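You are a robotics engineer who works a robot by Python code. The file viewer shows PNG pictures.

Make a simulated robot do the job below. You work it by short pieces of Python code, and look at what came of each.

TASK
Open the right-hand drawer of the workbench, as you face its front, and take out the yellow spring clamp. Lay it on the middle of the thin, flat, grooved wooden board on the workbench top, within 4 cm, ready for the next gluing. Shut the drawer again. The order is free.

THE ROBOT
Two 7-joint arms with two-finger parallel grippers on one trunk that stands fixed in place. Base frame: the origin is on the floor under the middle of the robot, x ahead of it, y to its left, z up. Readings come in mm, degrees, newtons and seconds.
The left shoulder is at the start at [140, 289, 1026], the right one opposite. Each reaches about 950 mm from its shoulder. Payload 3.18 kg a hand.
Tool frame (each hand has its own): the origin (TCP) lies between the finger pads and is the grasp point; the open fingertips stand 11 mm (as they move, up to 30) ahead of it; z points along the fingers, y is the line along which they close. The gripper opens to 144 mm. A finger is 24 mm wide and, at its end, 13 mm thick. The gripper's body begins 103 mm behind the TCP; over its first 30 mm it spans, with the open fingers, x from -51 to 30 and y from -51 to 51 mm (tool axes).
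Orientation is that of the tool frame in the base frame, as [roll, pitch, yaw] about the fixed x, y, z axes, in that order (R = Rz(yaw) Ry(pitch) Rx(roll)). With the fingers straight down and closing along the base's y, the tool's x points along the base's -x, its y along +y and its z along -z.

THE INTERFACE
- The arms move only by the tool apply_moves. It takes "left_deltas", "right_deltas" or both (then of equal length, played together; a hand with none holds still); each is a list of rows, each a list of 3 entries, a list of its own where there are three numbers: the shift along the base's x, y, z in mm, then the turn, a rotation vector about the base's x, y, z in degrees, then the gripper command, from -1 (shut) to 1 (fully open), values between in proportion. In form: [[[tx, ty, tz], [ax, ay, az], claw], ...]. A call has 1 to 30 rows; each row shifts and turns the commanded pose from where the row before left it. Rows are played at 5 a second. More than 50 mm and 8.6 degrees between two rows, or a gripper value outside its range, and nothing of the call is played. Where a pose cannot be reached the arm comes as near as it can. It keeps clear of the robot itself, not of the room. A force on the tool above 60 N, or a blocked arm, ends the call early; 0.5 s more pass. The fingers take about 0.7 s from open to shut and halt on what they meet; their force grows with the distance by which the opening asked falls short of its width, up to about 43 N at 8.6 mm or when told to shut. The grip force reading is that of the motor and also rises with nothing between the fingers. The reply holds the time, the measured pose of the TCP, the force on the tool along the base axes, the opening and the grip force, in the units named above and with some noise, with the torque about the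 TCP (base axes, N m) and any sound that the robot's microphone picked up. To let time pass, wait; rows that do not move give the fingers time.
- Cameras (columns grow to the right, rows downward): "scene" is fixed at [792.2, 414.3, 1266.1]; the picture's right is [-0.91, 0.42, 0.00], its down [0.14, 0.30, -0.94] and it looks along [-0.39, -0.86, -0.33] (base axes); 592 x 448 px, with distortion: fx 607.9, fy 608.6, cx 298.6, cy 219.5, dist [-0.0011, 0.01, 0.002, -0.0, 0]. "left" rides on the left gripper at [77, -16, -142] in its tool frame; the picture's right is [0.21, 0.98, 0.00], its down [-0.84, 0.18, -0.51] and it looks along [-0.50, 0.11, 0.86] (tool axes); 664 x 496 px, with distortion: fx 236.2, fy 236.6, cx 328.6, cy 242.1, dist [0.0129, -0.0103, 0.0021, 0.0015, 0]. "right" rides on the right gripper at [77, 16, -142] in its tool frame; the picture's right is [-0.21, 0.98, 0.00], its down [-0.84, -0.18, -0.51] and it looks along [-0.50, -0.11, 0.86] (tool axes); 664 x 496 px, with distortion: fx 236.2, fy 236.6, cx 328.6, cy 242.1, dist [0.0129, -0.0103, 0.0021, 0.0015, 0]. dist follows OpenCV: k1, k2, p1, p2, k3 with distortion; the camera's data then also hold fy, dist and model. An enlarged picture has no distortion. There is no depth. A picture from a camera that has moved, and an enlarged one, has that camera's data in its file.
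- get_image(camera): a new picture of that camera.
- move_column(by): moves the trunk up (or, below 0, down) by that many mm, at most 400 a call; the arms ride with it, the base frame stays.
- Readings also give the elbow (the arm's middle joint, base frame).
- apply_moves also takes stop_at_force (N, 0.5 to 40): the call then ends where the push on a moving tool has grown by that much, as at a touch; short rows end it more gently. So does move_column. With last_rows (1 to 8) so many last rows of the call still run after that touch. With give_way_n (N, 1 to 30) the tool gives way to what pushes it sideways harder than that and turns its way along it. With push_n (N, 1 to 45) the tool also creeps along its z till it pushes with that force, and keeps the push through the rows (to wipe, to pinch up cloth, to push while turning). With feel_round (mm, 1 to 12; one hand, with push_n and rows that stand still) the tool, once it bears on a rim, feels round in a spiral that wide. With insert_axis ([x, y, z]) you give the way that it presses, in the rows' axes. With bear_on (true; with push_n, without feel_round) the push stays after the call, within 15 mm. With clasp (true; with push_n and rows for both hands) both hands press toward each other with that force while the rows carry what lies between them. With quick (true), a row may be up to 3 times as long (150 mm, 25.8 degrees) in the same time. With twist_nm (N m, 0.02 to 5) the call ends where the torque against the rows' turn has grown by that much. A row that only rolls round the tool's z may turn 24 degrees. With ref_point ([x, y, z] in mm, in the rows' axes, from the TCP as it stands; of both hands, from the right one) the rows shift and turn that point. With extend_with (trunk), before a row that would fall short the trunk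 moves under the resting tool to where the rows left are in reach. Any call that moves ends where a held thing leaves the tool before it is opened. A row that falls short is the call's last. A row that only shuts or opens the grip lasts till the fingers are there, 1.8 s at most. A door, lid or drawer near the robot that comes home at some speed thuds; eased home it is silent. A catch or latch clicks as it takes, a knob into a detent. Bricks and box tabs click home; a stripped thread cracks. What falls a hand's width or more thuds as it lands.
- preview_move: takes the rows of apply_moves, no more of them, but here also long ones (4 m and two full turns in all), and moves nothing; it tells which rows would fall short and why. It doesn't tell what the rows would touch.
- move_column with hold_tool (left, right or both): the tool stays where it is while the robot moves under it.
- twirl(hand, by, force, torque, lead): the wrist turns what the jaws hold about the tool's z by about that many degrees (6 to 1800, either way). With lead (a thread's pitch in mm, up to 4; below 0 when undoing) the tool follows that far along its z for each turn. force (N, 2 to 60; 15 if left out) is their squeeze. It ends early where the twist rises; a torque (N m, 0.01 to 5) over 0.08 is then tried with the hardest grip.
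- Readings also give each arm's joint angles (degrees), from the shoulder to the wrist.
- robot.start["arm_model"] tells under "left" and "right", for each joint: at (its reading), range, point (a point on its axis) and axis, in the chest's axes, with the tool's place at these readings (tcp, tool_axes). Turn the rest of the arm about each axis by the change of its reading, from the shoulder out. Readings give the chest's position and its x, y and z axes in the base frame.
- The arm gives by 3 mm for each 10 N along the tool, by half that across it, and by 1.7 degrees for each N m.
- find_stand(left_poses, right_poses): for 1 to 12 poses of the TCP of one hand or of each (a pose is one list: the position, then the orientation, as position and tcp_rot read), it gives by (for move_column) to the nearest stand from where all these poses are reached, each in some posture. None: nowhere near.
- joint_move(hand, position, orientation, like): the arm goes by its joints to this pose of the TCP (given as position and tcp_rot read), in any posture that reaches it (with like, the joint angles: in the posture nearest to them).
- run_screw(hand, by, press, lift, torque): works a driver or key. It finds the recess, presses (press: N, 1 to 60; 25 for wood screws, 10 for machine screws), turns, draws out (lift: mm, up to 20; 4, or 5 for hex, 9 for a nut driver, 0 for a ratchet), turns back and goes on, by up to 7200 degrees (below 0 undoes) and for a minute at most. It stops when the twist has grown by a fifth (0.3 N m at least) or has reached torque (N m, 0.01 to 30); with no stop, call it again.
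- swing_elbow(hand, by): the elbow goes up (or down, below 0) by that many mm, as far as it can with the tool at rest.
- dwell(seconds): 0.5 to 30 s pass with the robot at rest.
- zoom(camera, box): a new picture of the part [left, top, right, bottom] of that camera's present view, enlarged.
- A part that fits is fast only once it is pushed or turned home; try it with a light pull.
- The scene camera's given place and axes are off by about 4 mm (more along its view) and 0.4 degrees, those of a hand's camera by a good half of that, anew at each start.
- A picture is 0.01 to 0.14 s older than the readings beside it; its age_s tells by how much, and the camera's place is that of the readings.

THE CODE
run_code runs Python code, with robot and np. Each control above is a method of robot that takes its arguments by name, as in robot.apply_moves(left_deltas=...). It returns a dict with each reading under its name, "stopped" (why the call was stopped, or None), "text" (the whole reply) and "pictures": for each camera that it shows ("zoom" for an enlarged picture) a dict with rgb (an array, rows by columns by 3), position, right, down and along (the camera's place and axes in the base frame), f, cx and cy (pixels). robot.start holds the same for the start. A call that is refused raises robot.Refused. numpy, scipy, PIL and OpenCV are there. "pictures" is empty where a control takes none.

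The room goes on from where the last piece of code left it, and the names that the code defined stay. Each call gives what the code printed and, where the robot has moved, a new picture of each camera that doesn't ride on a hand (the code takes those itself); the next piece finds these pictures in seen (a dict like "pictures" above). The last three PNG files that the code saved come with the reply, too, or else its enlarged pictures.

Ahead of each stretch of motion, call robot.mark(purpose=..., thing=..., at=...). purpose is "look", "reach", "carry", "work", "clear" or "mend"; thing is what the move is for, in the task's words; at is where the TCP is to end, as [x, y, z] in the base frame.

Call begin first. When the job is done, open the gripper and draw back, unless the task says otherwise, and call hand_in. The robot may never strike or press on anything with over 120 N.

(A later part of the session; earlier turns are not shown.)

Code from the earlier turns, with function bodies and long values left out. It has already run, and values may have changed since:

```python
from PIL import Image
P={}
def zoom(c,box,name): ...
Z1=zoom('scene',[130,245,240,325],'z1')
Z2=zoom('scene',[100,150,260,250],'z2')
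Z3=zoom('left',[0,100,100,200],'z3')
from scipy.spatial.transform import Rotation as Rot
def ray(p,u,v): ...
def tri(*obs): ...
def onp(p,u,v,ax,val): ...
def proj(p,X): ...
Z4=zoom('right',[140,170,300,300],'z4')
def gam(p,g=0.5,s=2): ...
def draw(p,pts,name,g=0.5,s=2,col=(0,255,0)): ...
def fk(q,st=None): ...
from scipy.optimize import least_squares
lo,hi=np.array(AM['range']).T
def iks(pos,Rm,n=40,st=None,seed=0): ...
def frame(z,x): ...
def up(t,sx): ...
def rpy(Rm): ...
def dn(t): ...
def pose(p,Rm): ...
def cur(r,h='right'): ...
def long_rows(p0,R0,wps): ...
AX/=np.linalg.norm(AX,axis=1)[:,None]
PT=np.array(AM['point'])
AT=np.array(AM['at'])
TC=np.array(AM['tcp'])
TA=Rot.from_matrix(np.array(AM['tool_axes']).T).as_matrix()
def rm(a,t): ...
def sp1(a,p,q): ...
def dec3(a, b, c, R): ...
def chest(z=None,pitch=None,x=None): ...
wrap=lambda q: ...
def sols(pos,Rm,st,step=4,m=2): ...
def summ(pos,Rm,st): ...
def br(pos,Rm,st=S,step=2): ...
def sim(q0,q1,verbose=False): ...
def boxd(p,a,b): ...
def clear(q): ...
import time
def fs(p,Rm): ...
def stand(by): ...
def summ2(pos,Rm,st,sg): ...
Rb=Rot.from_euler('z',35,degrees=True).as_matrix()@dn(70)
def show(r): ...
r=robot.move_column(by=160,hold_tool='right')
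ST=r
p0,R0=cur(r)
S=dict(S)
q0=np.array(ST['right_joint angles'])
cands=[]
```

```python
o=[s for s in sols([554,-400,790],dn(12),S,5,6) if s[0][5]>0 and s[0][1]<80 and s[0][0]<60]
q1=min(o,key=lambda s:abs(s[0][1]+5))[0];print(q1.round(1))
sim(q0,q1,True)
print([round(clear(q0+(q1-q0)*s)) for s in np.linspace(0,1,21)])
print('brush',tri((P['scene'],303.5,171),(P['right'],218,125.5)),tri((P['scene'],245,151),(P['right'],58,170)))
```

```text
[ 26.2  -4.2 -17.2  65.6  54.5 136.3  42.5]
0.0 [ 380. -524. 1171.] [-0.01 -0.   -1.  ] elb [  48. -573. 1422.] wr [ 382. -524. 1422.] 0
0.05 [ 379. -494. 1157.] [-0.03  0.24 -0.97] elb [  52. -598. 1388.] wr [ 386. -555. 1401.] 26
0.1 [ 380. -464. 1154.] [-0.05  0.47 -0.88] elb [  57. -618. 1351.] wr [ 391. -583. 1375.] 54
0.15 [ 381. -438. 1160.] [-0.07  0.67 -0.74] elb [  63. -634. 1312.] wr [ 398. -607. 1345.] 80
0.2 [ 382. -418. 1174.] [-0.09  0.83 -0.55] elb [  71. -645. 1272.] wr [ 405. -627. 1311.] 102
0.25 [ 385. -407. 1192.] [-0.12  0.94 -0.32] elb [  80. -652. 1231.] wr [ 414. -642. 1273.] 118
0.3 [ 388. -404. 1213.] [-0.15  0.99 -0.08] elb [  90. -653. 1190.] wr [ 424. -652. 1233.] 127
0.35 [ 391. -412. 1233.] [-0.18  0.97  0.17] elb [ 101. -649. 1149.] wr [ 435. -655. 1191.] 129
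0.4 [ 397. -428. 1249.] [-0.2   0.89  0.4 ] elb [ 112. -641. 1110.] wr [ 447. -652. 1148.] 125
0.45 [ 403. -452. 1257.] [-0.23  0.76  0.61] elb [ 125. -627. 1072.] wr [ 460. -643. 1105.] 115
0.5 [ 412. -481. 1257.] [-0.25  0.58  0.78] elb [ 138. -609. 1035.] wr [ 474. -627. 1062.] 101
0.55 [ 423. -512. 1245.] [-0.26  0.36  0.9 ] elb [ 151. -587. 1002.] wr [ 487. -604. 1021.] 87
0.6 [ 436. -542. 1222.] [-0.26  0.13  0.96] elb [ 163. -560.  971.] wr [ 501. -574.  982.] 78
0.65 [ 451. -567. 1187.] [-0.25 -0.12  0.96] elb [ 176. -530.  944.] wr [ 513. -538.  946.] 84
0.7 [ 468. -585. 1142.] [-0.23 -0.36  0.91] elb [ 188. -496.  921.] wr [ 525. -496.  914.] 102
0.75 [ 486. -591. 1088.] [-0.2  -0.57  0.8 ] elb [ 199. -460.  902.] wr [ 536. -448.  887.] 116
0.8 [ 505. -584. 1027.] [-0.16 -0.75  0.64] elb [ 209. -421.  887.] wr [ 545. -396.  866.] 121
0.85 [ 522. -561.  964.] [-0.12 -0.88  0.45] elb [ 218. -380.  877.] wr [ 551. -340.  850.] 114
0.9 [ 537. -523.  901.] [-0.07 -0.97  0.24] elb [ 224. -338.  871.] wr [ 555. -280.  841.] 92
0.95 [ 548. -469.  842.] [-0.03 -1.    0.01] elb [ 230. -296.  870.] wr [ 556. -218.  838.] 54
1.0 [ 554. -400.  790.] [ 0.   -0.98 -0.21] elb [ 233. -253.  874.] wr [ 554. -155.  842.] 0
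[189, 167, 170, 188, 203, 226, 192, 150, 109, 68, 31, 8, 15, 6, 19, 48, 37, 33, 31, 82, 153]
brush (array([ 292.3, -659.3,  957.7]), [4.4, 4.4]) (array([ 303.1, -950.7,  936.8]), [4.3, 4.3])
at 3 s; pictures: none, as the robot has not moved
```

```python
RC=np.array(S['chest axes']).T;PC=np.array(S['chest position'])
def fk(q,st=None):
    R=np.eye(3);t=np.zeros(3);pts=[]
    for i in range(7):
        pts.append(R@PT[i]+t);Ri=rm(AX[i],np.radians(q[i]-AT[i]));t=R@(PT[i]-Ri@PT[i])+t;R=R@Ri
    return RC@(R@TC+t)+PC,RC@R@TA,np.array(pts)@RC.T+PC
pg=np.array([554,-520,775.]);Rg=dn(10)
def ang(Ra,Rb_):return np.degrees(np.arccos(np.clip((np.trace(Ra@Rb_.T)-1)/2,-1,1)))
def metr(q1):
    F=[fk(q0+(q1-q0)*s) for s in np.linspace(0,1,15)]
    L=sum(np.linalg.norm(F[i+1][0]-F[i][0]) for i in range(14))+np.linalg.norm(F[-1][0]-pg)
    A=sum(ang(F[i+1][1],F[i][1]) for i in range(14))+ang(F[-1][1],Rg)
    return round(L),round(A)
rng=np.random.default_rng(1);cands=[];t0=time.time()
while time.time()-t0<40:
    p=np.array([rng.uniform(480,720),rng.uniform(-520,-330),rng.uniform(790,1100)]);t=rng.uniform(0,60);yaw=rng.uniform(0,70)
    Rm=Rot.from_euler('z',yaw,degrees=True).as_matrix()@dn(t)
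    for s_ in sols(p,Rm,S,20,8):
        q=s_[0]
        if q[1]>70 or q[0]>70 or q[0]<0 or abs(q[2])>60 or abs(q[4])>120:continue
        d,zm=sim(q0,q)
        if d>190 or p[2]-zm>40:continue
        c=min(clear(q0+(q-q0)*s) for s in np.linspace(0,1,15))
        if c>25:cands.append((round(c),d,metr(q),p.round().astype(int).tolist(),round(t),round(yaw),q.round().astype(int).tolist()))
cands.sort(key=lambda c:-c[0])
for sg in (1,-1):
    print(sg)
    for c in [c for c in cands if c[-1][5]*sg>0][:14]:print(c)
print(metr(q1))
```

```text
1
(41, 175, (1172, 321), [707, -454, 1024], 4, 12, [58, 17, -49, 65, 80, 145, 24])
(40, 184, (1161, 318), [707, -454, 1024], 4, 12, [47, -1, -13, 65, 65, 113, 34])
(40, 160, (1125, 335), [657, -386, 1029], 13, 5, [51, 0, -26, 71, 49, 154, 3])
(39, 183, (1171, 322), [688, -443, 1054], 9, 3, [54, 0, -16, 62, 58, 133, 20])
(39, 167, (1158, 334), [674, -392, 1034], 13, 7, [51, 0, -24, 69, 57, 145, 10])
(38, 174, (1170, 325), [688, -443, 1054], 9, 3, [58, 8, -34, 62, 62, 153, 10])
(38, 140, (1071, 323), [657, -394, 913], 5, 16, [46, 15, -52, 72, 72, 152, 26])
(37, 176, (1161, 320), [707, -454, 1024], 4, 12, [51, 9, -30, 65, 73, 129, 28])
(37, 182, (1218, 355), [666, -370, 1047], 17, 17, [49, 4, -29, 83, 61, 151, -1])
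(37, 170, (1209, 334), [717, -348, 955], 4, 42, [45, 22, -56, 87, 99, 119, 43])
(37, 190, (1156, 322), [677, -512, 960], 2, 33, [41, 38, -50, 92, 104, 118, 48])
(36, 190, (1171, 328), [675, -479, 944], 6, 36, [43, 38, -56, 94, 107, 122, 47])
(36, 178, (1144, 346), [639, -409, 1019], 20, 0, [48, -10, -6, 73, 48, 138, 11])
(36, 176, (1160, 331), [674, -392, 1034], 13, 7, [48, -11, -8, 69, 54, 125, 21])
-1
(99, 181, (893, 349), [586, -426, 1095], 25, 70, [52, 68, -44, 136, 58, -110, -72])
(95, 166, (840, 345), [554, -445, 1082], 12, 69, [18, 66, -21, 143, 29, -100, -77])
(88, 180, (900, 343), [614, -460, 1095], 23, 62, [55, 65, -47, 129, 54, -113, -69])
(82, 178, (870, 336), [573, -457, 1081], 20, 55, [54, 64, -52, 135, 56, -130, -52])
(60, 160, (694, 315), [593, -503, 963], 19, 59, [36, 70, -53, 126, 24, -98, -59])
(58, 163, (867, 344), [664, -476, 1070], 17, 69, [38, 61, -34, 121, 32, -88, -88])
(56, 125, (728, 329), [501, -392, 1033], 2, 62, [30, 59, -59, 144, 10, -127, -51])
(50, 175, (805, 334), [611, -405, 988], 26, 62, [49, 57, -57, 128, 44, -115, -60])
(49, 187, (817, 326), [569, -458, 1012], 19, 49, [46, 59, -55, 131, 48, -136, -43])
(46, 184, (703, 315), [534, -431, 791], 41, 61, [29, 61, -59, 122, 33, -97, -58])
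(45, 151, (800, 336), [643, -394, 1001], 21, 69, [47, 56, -54, 124, 32, -102, -71])
(44, 155, (794, 330), [638, -473, 1028], 13, 58, [37, 57, -42, 122, 22, -103, -71])
(43, 144, (952, 337), [707, -336, 1098], 3, 58, [55, 35, -57, 110, 14, -116, -69])
(43, 117, (736, 331), [582, -383, 1029], 7, 66, [40, 58, -58, 135, 15, -113, -60])
(981, 312)
at 3 s; pictures: none, as the robot has not moved
```

```python
def jac(q):
    R=np.eye(3);t=np.zeros(3);ax=[];ps=[]
    for i in range(7):
        ax.append(R@AX[i]);ps.append(R@PT[i]+t);Ri=rm(AX[i],np.radians(q[i]-AT[i]));t=R@(PT[i]-Ri@PT[i])+t;R=R@Ri
    p=R@TC+t
    J=np.array([np.r_[RC@np.cross(a,p-o),200*RC@a] for a,o in zip(ax,ps)]).T
    return RC@p+PC,RC@R@TA,J
from scipy.optimize import lsq_linear
def step_ik(q,p,Rm):
    for k in range(4):
        pc,Rc,J=jac(q);e=np.r_[p-pc,200*Rot.from_matrix(Rm@Rc.T).as_rotvec()]
        s=lsq_linear(np.r_[J,3*np.eye(7)],np.r_[e,np.zeros(7)],bounds=(np.minimum(np.radians(lo+2-q),-1e-6),np.maximum(np.radians(hi-2-q),1e-6)),method='bvls')
        q=q+np.degrees(s.x)
    pc,Rc,J=jac(q);return q,np.linalg.norm(p-pc)+3*ang(Rm,Rc)
def track(q,wps):
    qs=[];err=0
    for p,Rm in wps:
        pa,Ra,_=fk(q);p=np.array(p,float);rv=Rot.from_matrix(Rm@Ra.T).as_rotvec();n=int(max(np.linalg.norm(p-pa)/20,np.degrees(np.linalg.norm(rv))/4))+1
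        for i in range(1,n+1):
            q,e=step_ik(q,pa+(p-pa)*i/n,Rot.from_rotvec(rv*i/n).as_matrix()@Ra);qs.append(q);err=max(err,e)
    return np.array(qs),err
# replay of the trunk move
keep=(RC.copy(),PC.copy());q=AT.copy();pp,RR=cur(robot.start)
for s in np.linspace(0,1,20):
    c=chest(1034.7+158*s,25.88-23.86*s,122.1-85*s);RC=np.array(c['chest axes']).T;PC=np.array(c['chest position']);q,e=step_ik(q,pp,RR)
print(q.round(1),q0);RC,PC=keep
for q in ([36,70,-53,126,24,-98,-59],[18,66,-21,143,29,-100,-77],[38,61,-34,121,32,-88,-88],[37,57,-42,122,22,-103,-71]):
    q=np.array(q,float);qs,e=track(q,[(pg,Rg),([554,-598,765],Rg)]);qs2,e2=track(qs[-1],[([554,-320,765],Rg)])
    print(qs[-1].round(),round(e),fk(qs[-1])[2][3].round(),'|',qs2[-1].round(),round(e2),fk(qs2[-1])[2][3].round(), round(min(clear(x) for x in qs[:-8])))
```

```text
[ 12.3 128.7  -2.3 107.9 -84.3 105.7 159.1] [ 12.1 129.   -2.6 108.2 -83.8 105.1 159.4]
[  32.   27.  -42.   63.   16. -134.  -22.] 0 [ 246. -437.  917.] | [  34.   -7.  -32.   48.    6. -157.   -5.] 0 [ 268. -226.  901.] -2
[  27.   20.  -25.   63.   -8. -123.  -36.] 0 [ 230. -400.  890.] | [  31.  -12.  -21.   48.  -18. -144.  -18.] 0 [ 256. -203.  898.] -1
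[  28.   21.  -28.   63.   -3. -126.  -33.] 0 [ 233. -408.  895.] | [  32.  -11.  -23.   48.  -13. -147.  -16.] 0 [ 258. -208.  898.] 15
[  29.   23.  -32.   63.    2. -128.  -30.] 0 [ 236. -417.  901.] | [  32.  -10.  -26.   48.   -8. -150.  -13.] 0 [ 261. -214.  899.] 19
at 3 s; pictures: none, as the robot has not moved
```

```python
OBS=[([115,-1230,700],[1700,-578,885]),([690,-850,885],[900,-620,1000]),([500,-1020,885],[620,-900,1010]),([275,-960,885],[325,-655,960])]
def clears(q):
    p,R,pts=fk(q)
    sp=[(p+R@np.array(v),r) for v,r in [([0,80,10],15),([0,-80,10],15),([0,85,-40],20),([0,-85,-40],20),([-10,0,-120],60),([77,16,-142],35),([0,0,-190],60)]]
    sp+=[(pts[5],60)]+[(pts[3]+(pts[5]-pts[3])*s,60) for s in (.25,.5,.75)]+[(pts[3],70)]
    d=[min(boxd(c,a,b)-r for a,b in OBS) for c,r in sp]
    return np.array([min(d[:7]),d[7],min(d[8:11]),d[11]])
pg=np.array([554,-490,780.])
res=[];t0=time.time();rng=np.random.default_rng(2)
while time.time()-t0<60:
    p=np.array([rng.uniform(540,660),rng.uniform(-470,-330),rng.uniform(880,1090)]);t=rng.uniform(5,35);yaw=rng.uniform(35,70)
    Rm=Rot.from_euler('z',yaw,degrees=True).as_matrix()@dn(t)
    for s_ in sols(p,Rm,S,12,6):
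        q=s_[0]
        if q[5]>0 or q[1]>72 or q[0]>60 or q[0]<0 or not -55<q[2]<0 or abs(q[4])>100:continue
        d,zm=sim(q0,q)
        if d>180 or p[2]-zm>35:continue
        c=np.min([clears(q0+(q-q0)*s) for s in np.linspace(0,1,15)],0)
        if c.min()<35:continue
        qs,e=track(q,[(pg,Rg)]);c2=np.min([clears(x) for x in qs],0)
        res.append((round(min(c.min(),c2.min())),d,metr(q),c.round().tolist(),c2.round().tolist(),p.round().astype(int).tolist(),round(t),round(yaw),q.round().astype(int).tolist(),qs[-1].round().astype(int).tolist()))
res.sort(key=lambda c:-c[0])
for c in res[:15]:print(c)
```

```text
(52, 175, (930, 343), [112.0, 222.0, 100.0, 52.0], [63.0, 275.0, 134.0, 57.0], [634, -376, 1079], 14, 52, [50, 39, -49, 122, 38, -140, -58], [31, 16, -38, 66, 15, -150, -16])
(49, 172, (888, 341), [114.0, 223.0, 110.0, 61.0], [63.0, 275.0, 119.0, 49.0], [647, -384, 1054], 20, 59, [55, 48, -54, 123, 44, -125, -61], [32, 17, -40, 66, 21, -153, -12])
(46, 179, (910, 349), [114.0, 226.0, 96.0, 50.0], [63.0, 275.0, 122.0, 46.0], [647, -384, 1054], 20, 59, [44, 41, -40, 123, 36, -124, -73], [29, 13, -32, 66, 4, -144, -24])
(46, 174, (876, 331), [101.0, 175.0, 79.0, 46.0], [63.0, 275.0, 147.0, 68.0], [638, -355, 1024], 7, 48, [44, 33, -55, 115, 19, -136, -56], [29, 14, -33, 66, 7, -145, -21])
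(44, 142, (840, 339), [152.0, 197.0, 90.0, 44.0], [63.0, 275.0, 131.0, 48.0], [612, -333, 1056], 5, 59, [42, 38, -54, 127, 16, -129, -64], [28, 12, -30, 66, 1, -142, -25])
(44, 177, (913, 348), [153.0, 227.0, 106.0, 51.0], [63.0, 275.0, 125.0, 44.0], [585, -352, 1066], 17, 58, [48, 42, -50, 134, 49, -148, -51], [32, 18, -42, 66, 23, -154, -10])
(43, 175, (929, 350), [121.0, 222.0, 89.0, 43.0], [63.0, 275.0, 145.0, 66.0], [634, -376, 1079], 14, 52, [42, 32, -38, 122, 26, -133, -74], [28, 11, -28, 66, -2, -140, -27])
(43, 151, (874, 342), [132.0, 230.0, 115.0, 61.0], [63.0, 275.0, 115.0, 43.0], [634, -386, 1088], 14, 61, [54, 50, -53, 127, 38, -124, -63], [31, 16, -38, 66, 16, -150, -15])
(42, 177, (866, 332), [55.0, 206.0, 91.0, 51.0], [52.0, 275.0, 108.0, 42.0], [651, -454, 1036], 15, 48, [45, 46, -46, 116, 31, -125, -62], [30, 14, -34, 66, 9, -146, -20])
(42, 137, (844, 339), [120.0, 213.0, 100.0, 53.0], [63.0, 275.0, 114.0, 42.0], [658, -387, 1072], 10, 62, [49, 48, -51, 123, 25, -114, -70], [29, 13, -32, 66, 4, -144, -23])
(42, 168, (857, 335), [97.0, 188.0, 80.0, 42.0], [63.0, 275.0, 132.0, 54.0], [650, -374, 1019], 12, 52, [41, 36, -47, 117, 19, -125, -66], [28, 12, -29, 66, 0, -141, -26])
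(41, 176, (912, 352), [130.0, 243.0, 120.0, 66.0], [63.0, 275.0, 112.0, 41.0], [646, -385, 1076], 24, 67, [54, 52, -47, 125, 49, -116, -73], [31, 16, -39, 66, 17, -151, -15])
(41, 176, (912, 346), [149.0, 222.0, 106.0, 51.0], [63.0, 275.0, 123.0, 41.0], [563, -356, 1067], 14, 55, [46, 42, -52, 136, 50, -157, -43], [33, 18, -42, 66, 25, -155, -9])
(40, 148, (831, 338), [118.0, 206.0, 96.0, 51.0], [63.0, 275.0, 112.0, 40.0], [652, -377, 1039], 13, 62, [47, 47, -52, 123, 26, -115, -68], [29, 14, -33, 66, 6, -145, -22])
(39, 158, (895, 350), [136.0, 232.0, 99.0, 52.0], [63.0, 275.0, 118.0, 39.0], [634, -386, 1088], 14, 61, [43, 43, -39, 127, 31, -122, -76], [28, 12, -29, 66, -1, -141, -27])
at 3 s; pictures: none, as the robot has not moved
```

```python
Rm=Rot.from_euler('z',48,degrees=True).as_matrix()@dn(8)
robot.mark(purpose='reach',thing='right-hand drawer of the workbench',at=[554,-598,764])
r=robot.joint_move(hand='right',position=[638,-358,1020],orientation=rpy(Rm),like=[44,33,-55,115,19,-136,-56]);show(r)
p0,R0=cur(r)
pr=robot.preview_move(right_deltas=long_rows(p0,R0,[(pg,Rg,.4),([554,-600,764],Rg,.4),([554,-450,764],Rg,.4),([554,-320,764],Rg,.4)]));print(pr['text'])
qs,e=track(np.array(r['right_joint angles']),[(pg,Rg)]);print(qs[-1].round(),e,np.min([clears(x) for x in qs],0))
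```

```text
t 9.9 stop: None | p [ 637.7 -357.3 1020. ] z [ 0.733 -0.665 -0.143] x [ 0.106 -0.095  0.99 ] 
 F [-0.1, 0.6, 0.0] T [0.0, -0.03, -0.02] w 143.5 gf 0.0 
 q [70.4, 41.1, -87.2, 114.6, 56.2, -153.7, -17.2] elb [331.6, -503.7, 1086.9] chest [37.2, -0.1, 1194.7]
right hand would fall short: row 4 (row 4: the arm would meet the robot's body; short by 21.0 mm and 0.0 degrees; another posture of the arm reaches the last pose; with extend_with the robot looks for a place from which the rows are in reach)
[  34.   19.  -46.   66.   31. -159.   -4.] 1.2254305559692283e-08 [ 63.15192246 275.1896235  138.44898021  67.81131259]
at 10 s; pictures: scene
```

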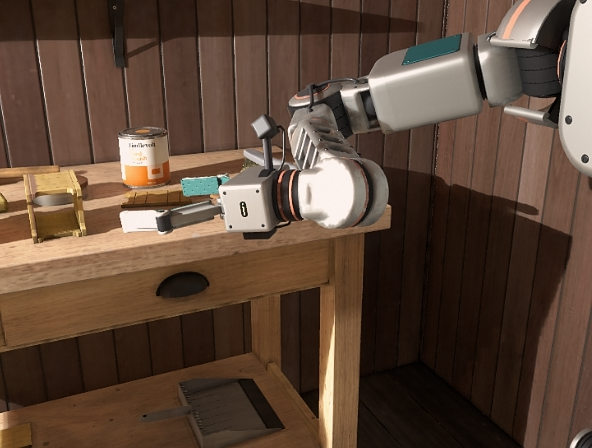

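```python
LAST=r
CMD=[np.array([638,-358,1020.]),Rm.copy(),1.0]
def gw(w):return float(np.clip(2*w/144-1,-1,1))
def plan(wps,v=40,w=7.5,start=None,ease=True):
    p0,R0,g0=start or CMD;P_=[np.array(p0,float)];Rs=[R0];G=[g0];T=[0]
    for p,Rm,g in wps:
        p=np.array(p,float);T.append(T[-1]+max(np.linalg.norm(p-P_[-1])/v,ang(Rm,Rs[-1])/w,1e-3));P_.append(p);Rs.append(Rm);G.append(g)
    n=int(np.ceil(T[-1]))
    if ease and n>=3:
        wt=np.r_[0.5,np.ones(n-1),0.5];ts=np.r_[0,np.cumsum(wt)]/wt.sum()*T[-1]
    else: ts=np.linspace(0,T[-1],n+1)
    from scipy.spatial.transform import Slerp
    sl=Slerp(T,Rot.from_matrix(np.array(Rs)));ts=np.clip(ts,0,T[-1])
    ps=np.array([np.interp(ts,T,np.array(P_)[:,k]) for k in range(3)]).T;rs=sl(ts).as_matrix();gs=np.interp(ts,T,G)
    return [[(ps[i+1]-ps[i]).tolist(),np.degrees(Rot.from_matrix(rs[i+1]@rs[i].T).as_rotvec()).tolist(),float(gs[i+1])] for i in range(len(ts)-1)]
def go(wps,v=40,w=7.5,extra=0,**kw):
    global LAST,CMD
    rows=plan(wps,v,w);rows+=[[[0,0,0],[0,0,0],rows[-1][2]]]*extra
    r=robot.apply_moves(right_deltas=rows,**kw);LAST=r;show(r)
    p,Rm=cur(r)
    CMD=[p,Rm,wps[-1][2]] if r['stopped'] else [np.array(wps[-1][0],float),wps[-1][1],wps[-1][2]]
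    return r
def pic(c,name,g=0.8,s=2):
    p=robot.get_image(camera=c)['pictures'][c];Image.fromarray(gam(p,g,s)).save(name+'.png');return p
H0=pic('right','h0')
r=go([([554,-500,772],Rg,gw(102))])
H1=pic('right','h1')
```

```text
t 12.1 stop: None | p [ 554.  -501.1  771.6] z [ 0.    -0.986 -0.168] x [-0.001 -0.168  0.986] 
 F [-0.5, -0.8, 1.0] T [-0.02, 0.02, 0.0] w 102.2 gf 0.4 
 q [32.0, 18.2, -41.8, 64.6, 20.1, -150.1, -12.3] elb [252.9, -384.6, 901.1] chest [37.9, -1.5, 1194.4]
{"right joints allow a turn about the tool's z of": [220.0, -180.0]}
at 12 s; pictures: scene, h0.png, h1.png
```

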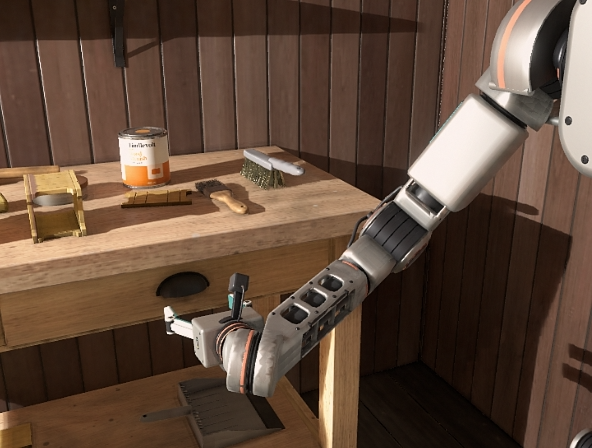

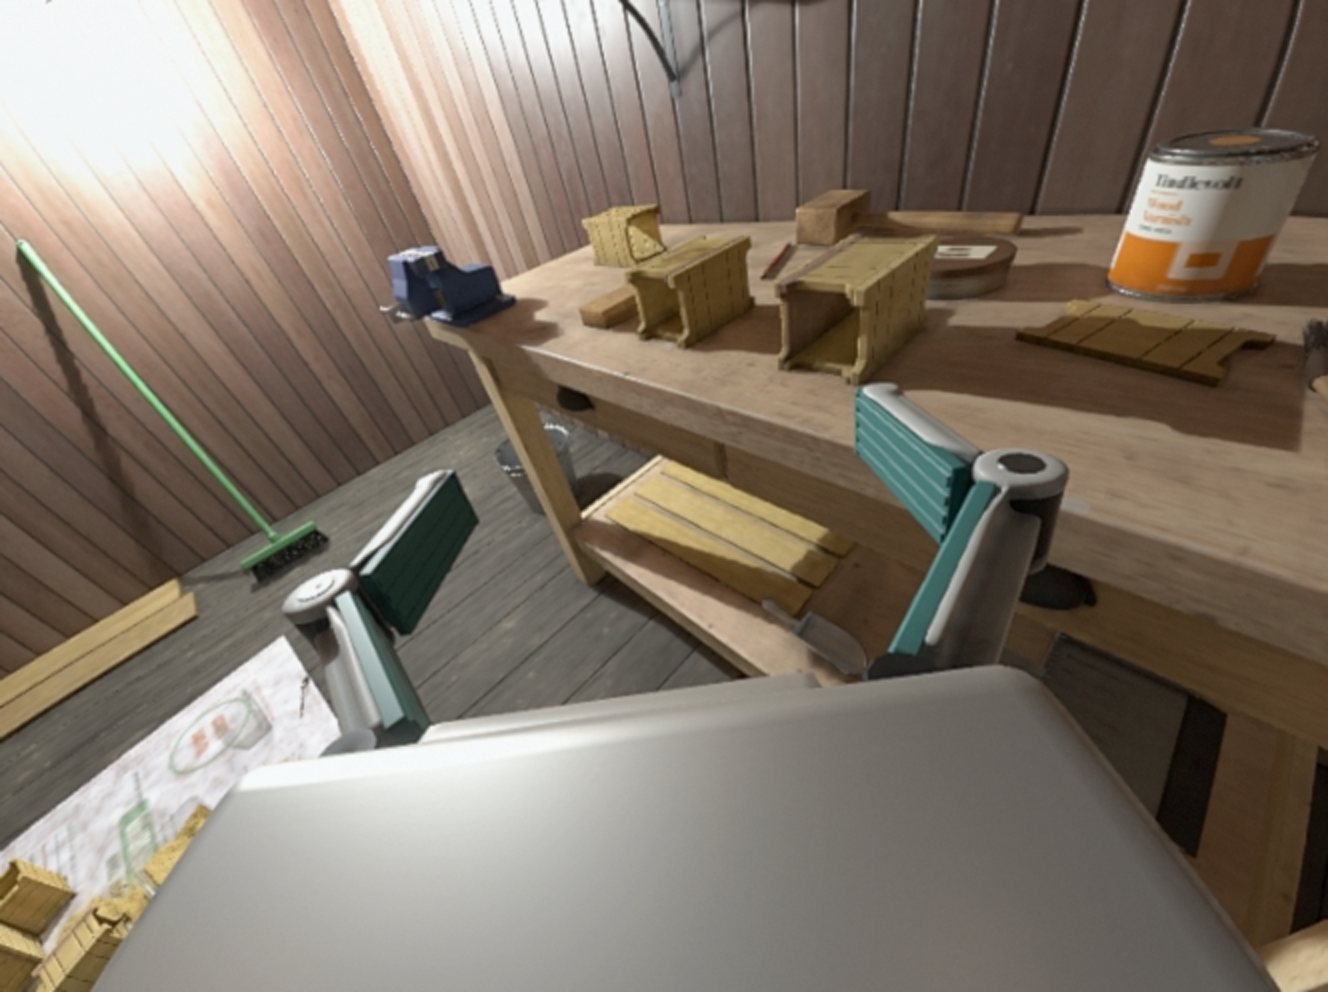

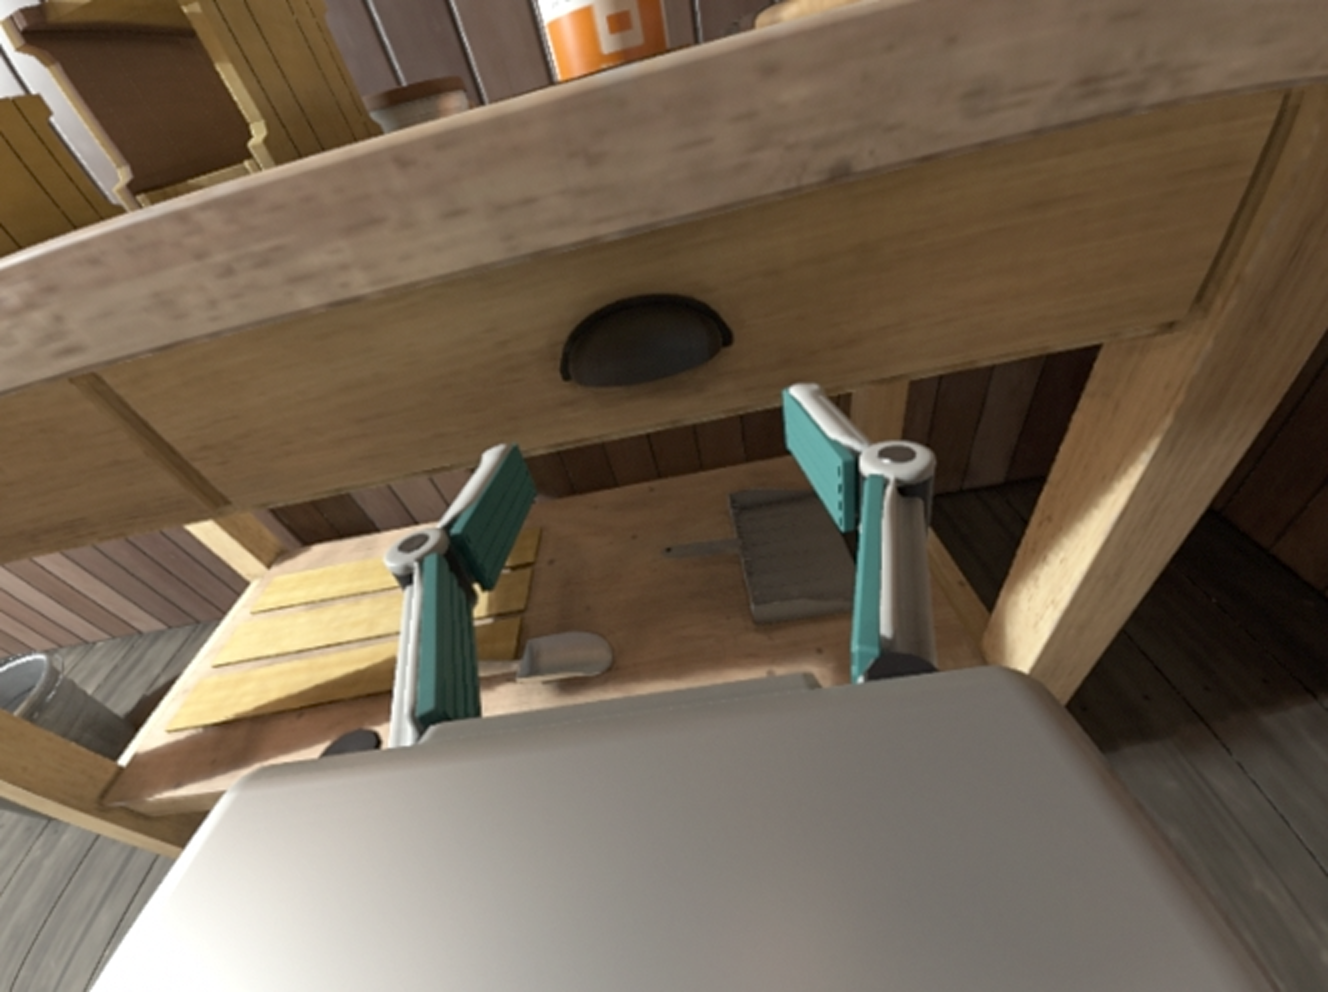

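```python
ZA=zoom('right',[265,130,385,220],'za');Image.fromarray(gam(ZA)).save('za.png')
ZB=zoom('right',[220,170,440,300],'zb');Image.fromarray(gam(ZB,0.8)).save('zb.png')
```

```text
za (498, 664, 3) {'position': array([ 536.9, -373.6,  871.4]), 'right': array([-0.9778,  0.0312, -0.2072]), 'down': array([ 0.1785,  0.6416, -0.746 ]), 'along': array([ 0.1097, -0.7664, -0.633 ]), 'f': 1307.5, 'cx': 352.3, 'cy': 620.0, 'age_s': 0.047}
zb (498, 664, 3) {'position': array([ 536.9, -373.6,  871.4]), 'right': array([-0.9778,  0.0312, -0.2072]), 'down': array([ 0.1785,  0.6416, -0.746 ]), 'along': array([ 0.1097, -0.7664, -0.633 ]), 'f': 714.0, 'cx': 328.5, 'cy': 270.8, 'age_s': 0.047}
at 12 s; pictures: za.png, zb.png
```

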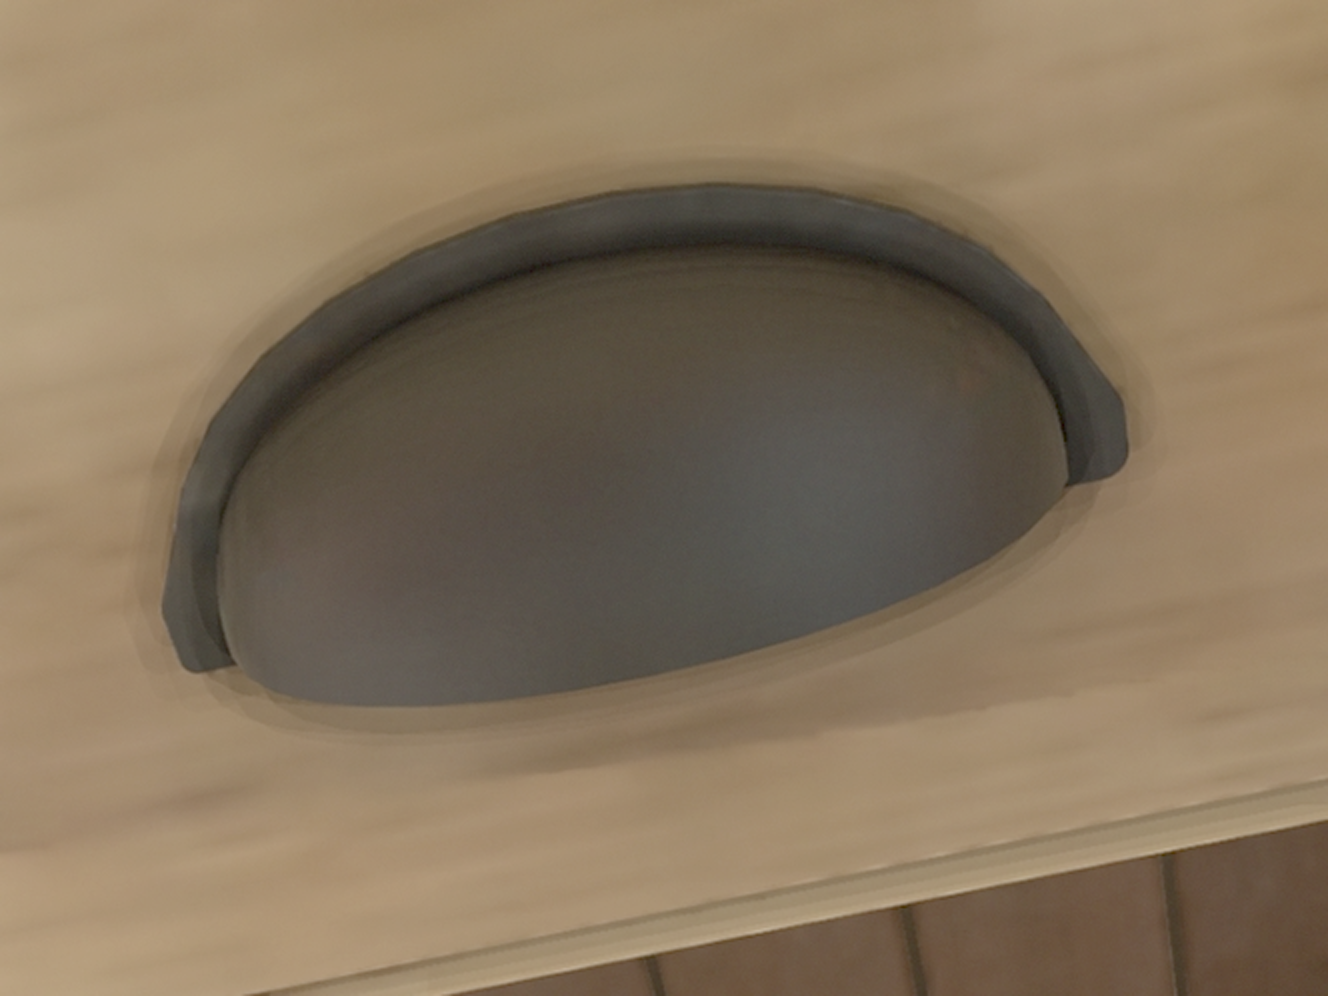

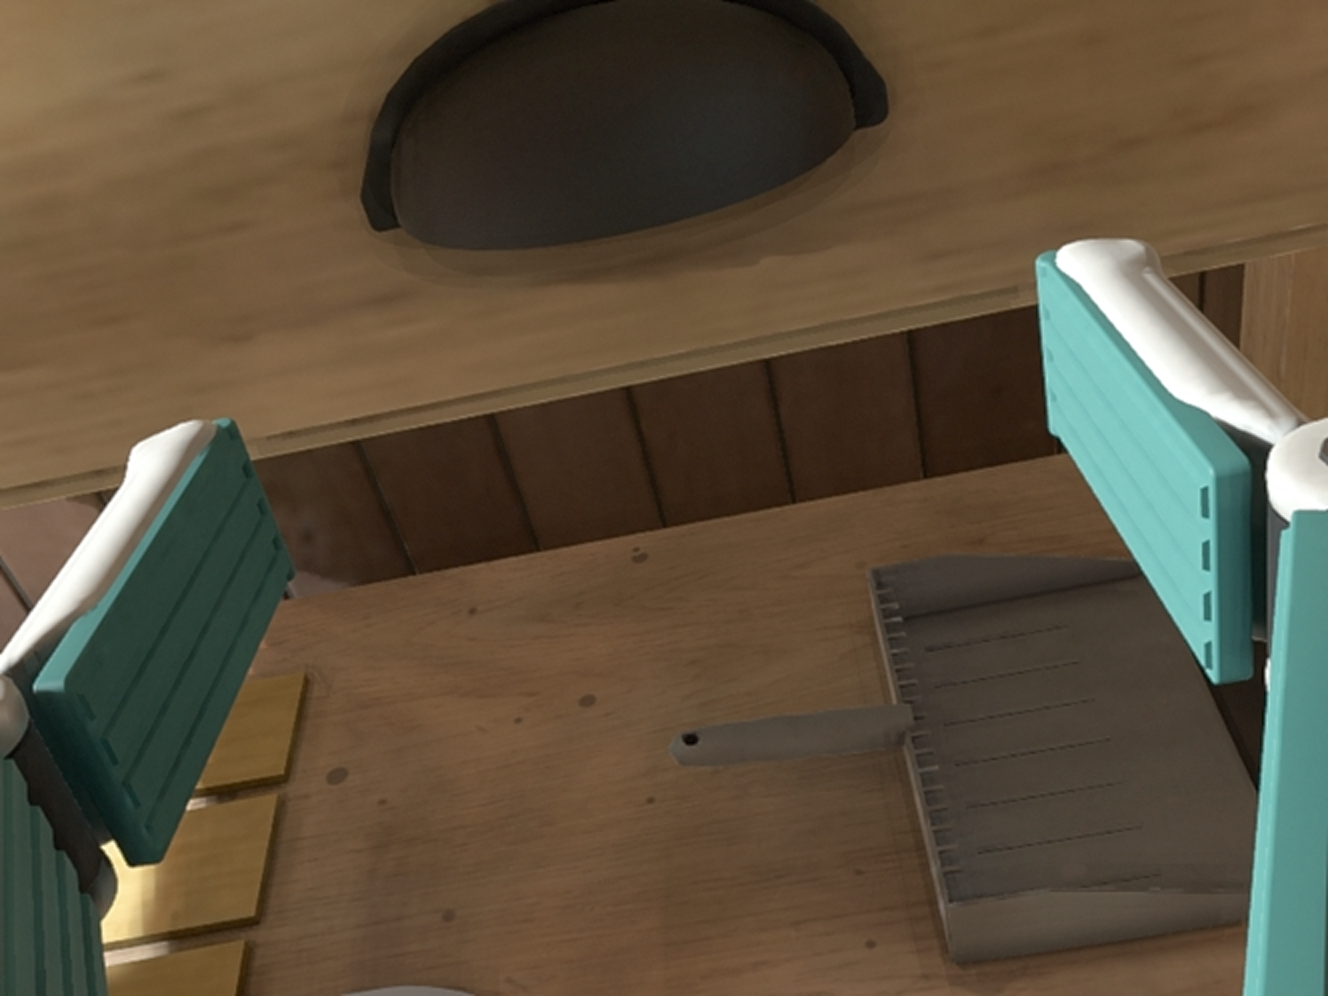

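```python
print('-x',tri((Z1,413,234),(Z3,253.5,141),(ZA,533,243)),tri((Z3,253.5,141),(ZA,533,243)))
print('+x',tri((Z1,165,281),(Z3,335,346),(ZA,118,332)),tri((Z3,335,346),(ZA,118,332)))
for y in (-620,-623):print(y,onp(ZA,533,243,1,y),onp(ZA,118,332,1,y),'lugs',onp(ZA,564,222,1,y),onp(ZA,81,304,1,y))
p,Rm=cur(LAST)
def tool_hit(pic_,u,v,ax,val,r=None):
    p,Rm=cur(r or LAST);o,d=ray(pic_,u,v);o=Rm.T@(o-p);d=Rm.T@d;return (o+d*(val-o[ax])/d[ax]).round(1)
print('R pad',[tool_hit(ZB,u/2,v/2,1,51.1) for u,v in [(1036,260),(1049,432),(1213,470),(1213,683)]])
print('L pad',[tool_hit(ZB,u/2,v/2,1,-51.1) for u,v in [(234,421),(296,578),(52,692),(160,862)]])
# board again
print(tri((Z2,79,241),(Z4,405,463),(H0,508,167.5)),tri((Z2,339,229),(Z4,372,264),(H0,609,189)),tri((Z2,337,184),(Z4,207,262),(H0,637,169)))
```

```text
-x (array([ 511.7, -623.3,  756.6]), [4.4, 2.4, 5.7]) (array([ 514.1, -635.7,  746.3]), [2.0, 2.0])
+x (array([ 599.6, -617.1,  760. ]), [3.0, 1.8, 4.0]) (array([ 604.2, -629.2,  750.2]), [1.5, 1.5])
-620 [ 516.9 -620.   755.2] [ 603.2 -620.   755. ] lugs [ 510.4 -620.   758.2] [ 608.4 -620.   762.6]
-623 [ 516.6 -623.   753.8] [ 604.  -623.   753.6] lugs [ 510.1 -623.   756.8] [ 609.3 -623.   761.3]
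R pad [array([ 6.4, 51.1, 34.5]), array([-19.1,  51.1,  35.2]), array([ 12.1,  51.1, -34.4]), array([-11.6,  51.1, -33.4])]
L pad [array([ 12.7, -51.1,  17.9]), array([-10.6, -51.1,  17.6]), array([ 14.7, -51.1, -41.1]), array([ -8.2, -51.1, -38.5])]
(array([ 633.4, -794.1,  887.8]), [6.2, 3.4, 8.6]) (array([ 498.6, -757.8,  888.3]), [5.6, 2.4, 7.2]) (array([ 477.1, -843.2,  888. ]), [6.6, 2.2, 8.1])
at 12 s; pictures: none, as the robot has not moved
```

```python
def corr(pic_,r,e):
    p,Rm=cur(r);q=dict(pic_);dR=Rot.from_rotvec(Rm@np.radians(e[3:6])).as_matrix()
    q['position']=pic_['position']+Rm@e[:3]
    for k in ('right','down','along'):q[k]=dR@pic_[k]
    return q
R1=LAST
obsR=[(1036,260),(1049,432),(1213,470),(1213,683)];obsL=[(234,421),(296,578),(52,692),(160,862)]
def resid(v):
    c=corr(ZB,R1,v[:6]);p,Rm=cur(R1);zt,zb,hw,hy=v[6:10];out=[]
    for sg,ob in ((1,obsR),(-1,obsL)):
        X=np.array([[hw,sg*hy,zt],[-hw,sg*hy,zt],[hw,sg*hy,zb],[-hw,sg*hy,zb]])@Rm.T+p
        out+=list(((proj(c,X)-np.array(ob)/2)/2.0).ravel())
    return np.r_[out,v[:3]/2.5,v[3:6]/0.25,(hy-51.1)/0.5,(hw-11.7)/0.5]
s=least_squares(resid,np.r_[np.zeros(6),26,-36,12,51.1]);print(s.x.round(2),s.fun.round(1));EC=s.x[:6]
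ZAc=corr(ZA,R1,EC)
print('-x',tri((Z1,413,234),(Z3,253.5,141),(ZAc,533,243)))
print('+x',tri((Z1,165,281),(Z3,335,346),(ZAc,118,332)))
for y in (-620,-623):print(y,onp(ZAc,533,243,1,y),onp(ZAc,118,332,1,y),'lugs',onp(ZAc,564,222,1,y),onp(ZAc,81,304,1,y))
```

```text
[ -2.1    0.94  -0.    -0.39   0.48   0.22  21.38 -35.73  11.39  51.28] [ 2.  -1.4  2.3 -1.8 -2.2  1.2 -0.7  1.9 -1.8  0.  -2.1 -1.5  3.  -1.4
 -0.2  1.8 -0.8  0.4 -0.  -1.6  1.9  0.9  0.4 -0.6]
-x (array([ 510.9, -623. ,  756.9]), [3.8, 1.8, 4.3])
+x (array([ 598.9, -618.5,  759.4]), [2.8, 0.6, 2.9])
-620 [ 514.5 -620.   755.4] [ 600.4 -620.   755.6] lugs [ 508.  -620.   758.3] [ 605.7 -620.   763.2]
-623 [ 514.2 -623.   754. ] [ 601.2 -623.   754.3] lugs [ 507.6 -623.   756.9] [ 606.5 -623.   761.9]
at 12 s; pictures: none, as the robot has not moved
```

```python
r=go([([556,-580,758],Rg,gw(100))],v=25)
ZC=zoom('right',[220,160,440,290],'zc');Image.fromarray(gam(ZC,0.6)).save('zc.png')
ZD=zoom('scene',[140,250,250,330],'zd');Image.fromarray(gam(ZD,0.6)).save('zd.png')
```

```text
t 13.8 stop: None | p [ 556.7 -580.7  756.9] z [ 0.004 -0.985 -0.172] x [-0.003 -0.172  0.985] 
 F [-0.9, 0.1, 0.0] T [-0.02, -0.01, 0.03] w 100.1 gf 0.1 
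 q [34.3, 26.3, -46.8, 60.7, 20.4, -136.7, -17.0] elb [255.9, -426.8, 918.6] chest [38.0, -1.5, 1194.3]
{"right joints allow a turn about the tool's z of": [220.0, -180.0]}
zc (498, 664, 3) {'position': array([ 539.8, -454.9,  856.7]), 'right': array([-0.9774,  0.0326, -0.2087]), 'down': array([ 0.1799,  0.6458, -0.742 ]), 'along': array([ 0.1106, -0.7628, -0.6372]), 'f': 714.0, 'cx': 328.5, 'cy': 300.9, 'age_s': 0.041}
zd (450, 592, 3) {'position': array([ 792.2,  414.3, 1266.1]), 'right': array([-0.9085,  0.4179,  0.    ]), 'down': array([ 0.1374,  0.2987, -0.9444]), 'along': array([-0.3946, -0.858 , -0.3288]), 'f': 3270.4, 'cx': 853.2, 'cy': -153.3, 'age_s': 0.096}
at 14 s; pictures: scene, zc.png, zd.png
```

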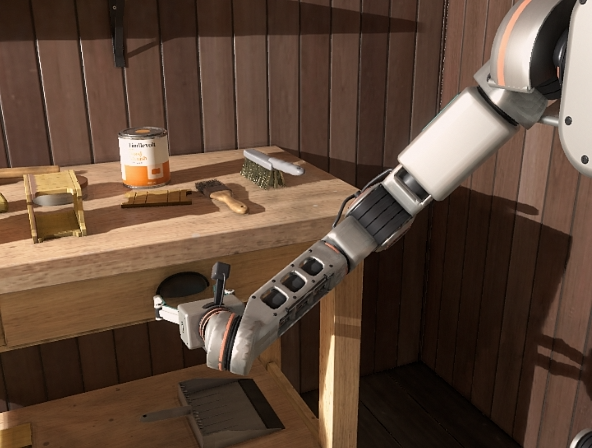

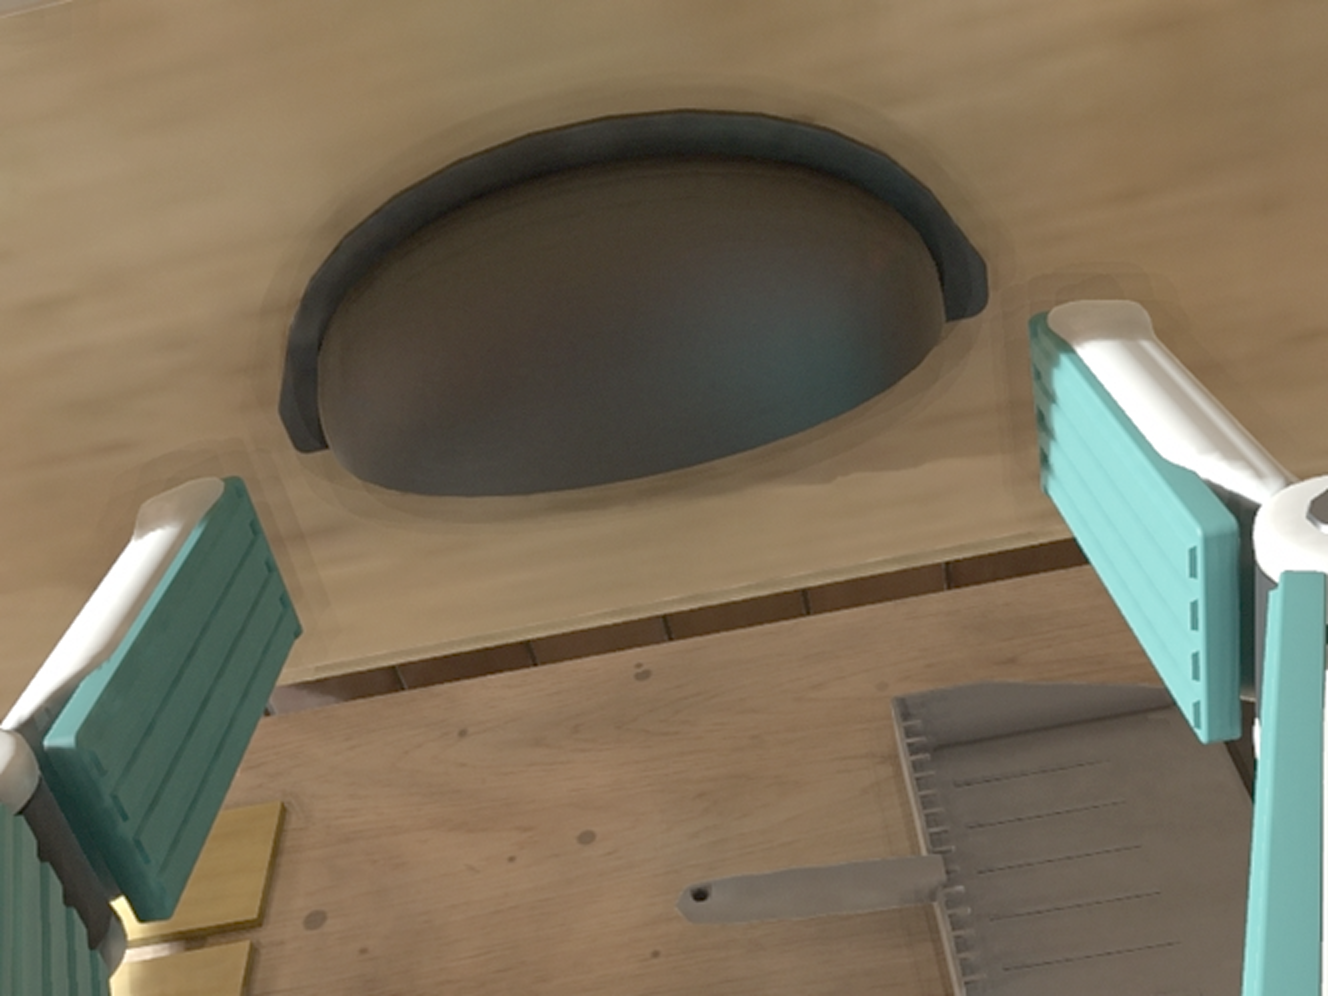

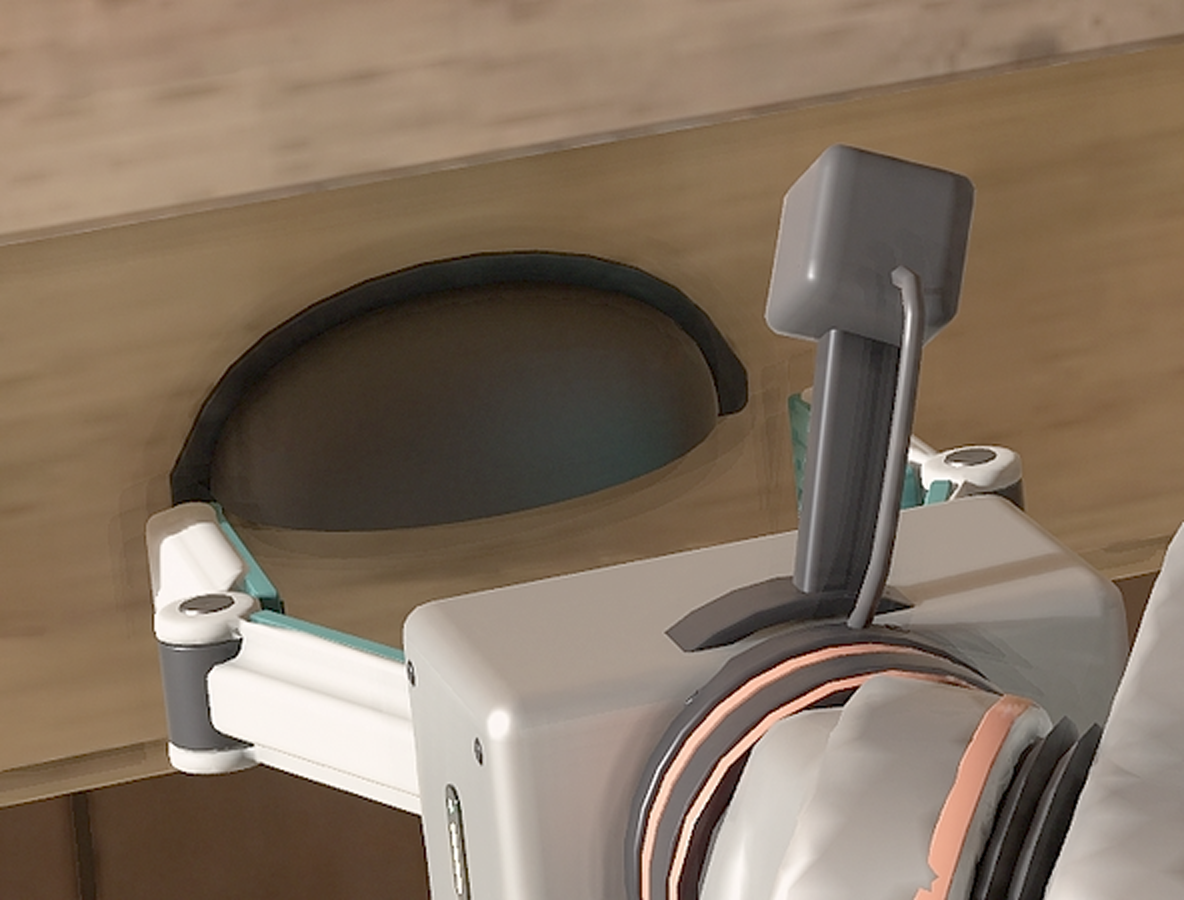

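```python
R2=LAST;ZCc=corr(ZC,R2,EC)
print('rim ends',tri((ZAc,533,243),(ZCc,473,161)),tri((ZAc,118,332),(ZCc,164.5,224)))
print('rim ends w scene',tri((ZD,359,208),(ZCc,473,161)),tri((Z1,165,281),(ZCc,164.5,224)))
print('tips',tri((ZD,395,199),(ZCc,515,160)),tri((ZD,110,252),(ZCc,121,239.5)))
p,Rm=cur(R2);print('tip model',p+Rm@[11.5,50,22],p+Rm@[11.5,-50,22])
for y in (-619,-622):print(onp(ZCc,473,161,1,y),onp(ZCc,164.5,224,1,y),'| lugs',onp(ZCc,494,145,1,y),onp(ZCc,140,205,1,y))
print('tips on y=-604.5',onp(ZCc,515,160,1,-604.5),onp(ZCc,121,239.5,1,-604.5))
```

```text
rim ends (array([ 513.9, -627.1,  752.1]), [0.1, 0.1]) (array([ 602.3, -627.3,  752.3]), [0.0, 0.0])
rim ends w scene (array([ 521.5, -577.5,  782. ]), [0.5, 0.5]) (array([ 598.6, -617.1,  760.8]), [2.2, 2.2])
tips (array([ 520.3, -540.4,  801.8]), [0.7, 0.7]) (array([ 602.7, -597. ,  771.2]), [2.4, 2.4])
tip model [ 506.75141188 -604.50955385  764.28198415] [ 606.75035363 -604.18907146  764.61204405]
[ 515.2 -619.   756.8] [ 599.3 -619.   757.2] | lugs [ 509.5 -619.   760.2] [ 603.4 -619.   764.4]
[ 514.8 -622.   755. ] [ 600.4 -622.   755.4] | lugs [ 509.  -622.   758.5] [ 604.6 -622.   762.8]
tips on y=-604.5 [ 507.5 -604.5  763.4] [ 606.1 -604.5  763.9]
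at 14 s; pictures: none, as the robot has not moved
```

```python
rows=[[[0.3,-4,0],[0,0,0],gw(93)]]*2+[[[0,-4,0],[0,0,0],gw(93)]]+[[[0,-2,0],[0,0,0],gw(93)]]*7
r=robot.apply_moves(right_deltas=rows,stop_at_force=4);LAST=r;show(r)
ZC2=zoom('right',[220,160,440,290],'zc');Image.fromarray(gam(ZC2,0.6)).save('zc.png')
```

```text
t 16.3 stop: stopped in row 10 (right hand): the force on the tool changed by as much as was asked; the commanded pose now lies on the row's line, as far along as the tool got | p [ 558.  -602.4  758.7] z [ 0.002 -0.985 -0.172] x [-0.002 -0.172  0.985] 
 F [1.1, 0.0, -0.5] T [0.0, 0.03, 0.0] w 93.4 gf 0.9 
 q [34.9, 28.3, -47.7, 59.9, 20.1, -133.4, -18.7] elb [255.3, -442.3, 925.6] chest [38.2, -1.5, 1194.3]
{"right joints allow a turn about the tool's z of": [220.0, -180.0], 'stopped in row 10 (right hand)': "the force on the tool changed by as much as was asked; the commanded pose now lies on the row's line, as far along as the tool got"}
zc (498, 664, 3) {'position': array([ 539.7, -475.5,  857.2]), 'right': array([-0.9779,  0.033 , -0.2068]), 'down': array([ 0.1791,  0.6435, -0.7442]), 'along': array([ 0.1085, -0.7648, -0.6351]), 'f': 714.0, 'cx': 328.5, 'cy': 300.9, 'age_s': 0.02}
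at 16 s; pictures: scene, zc.png
```

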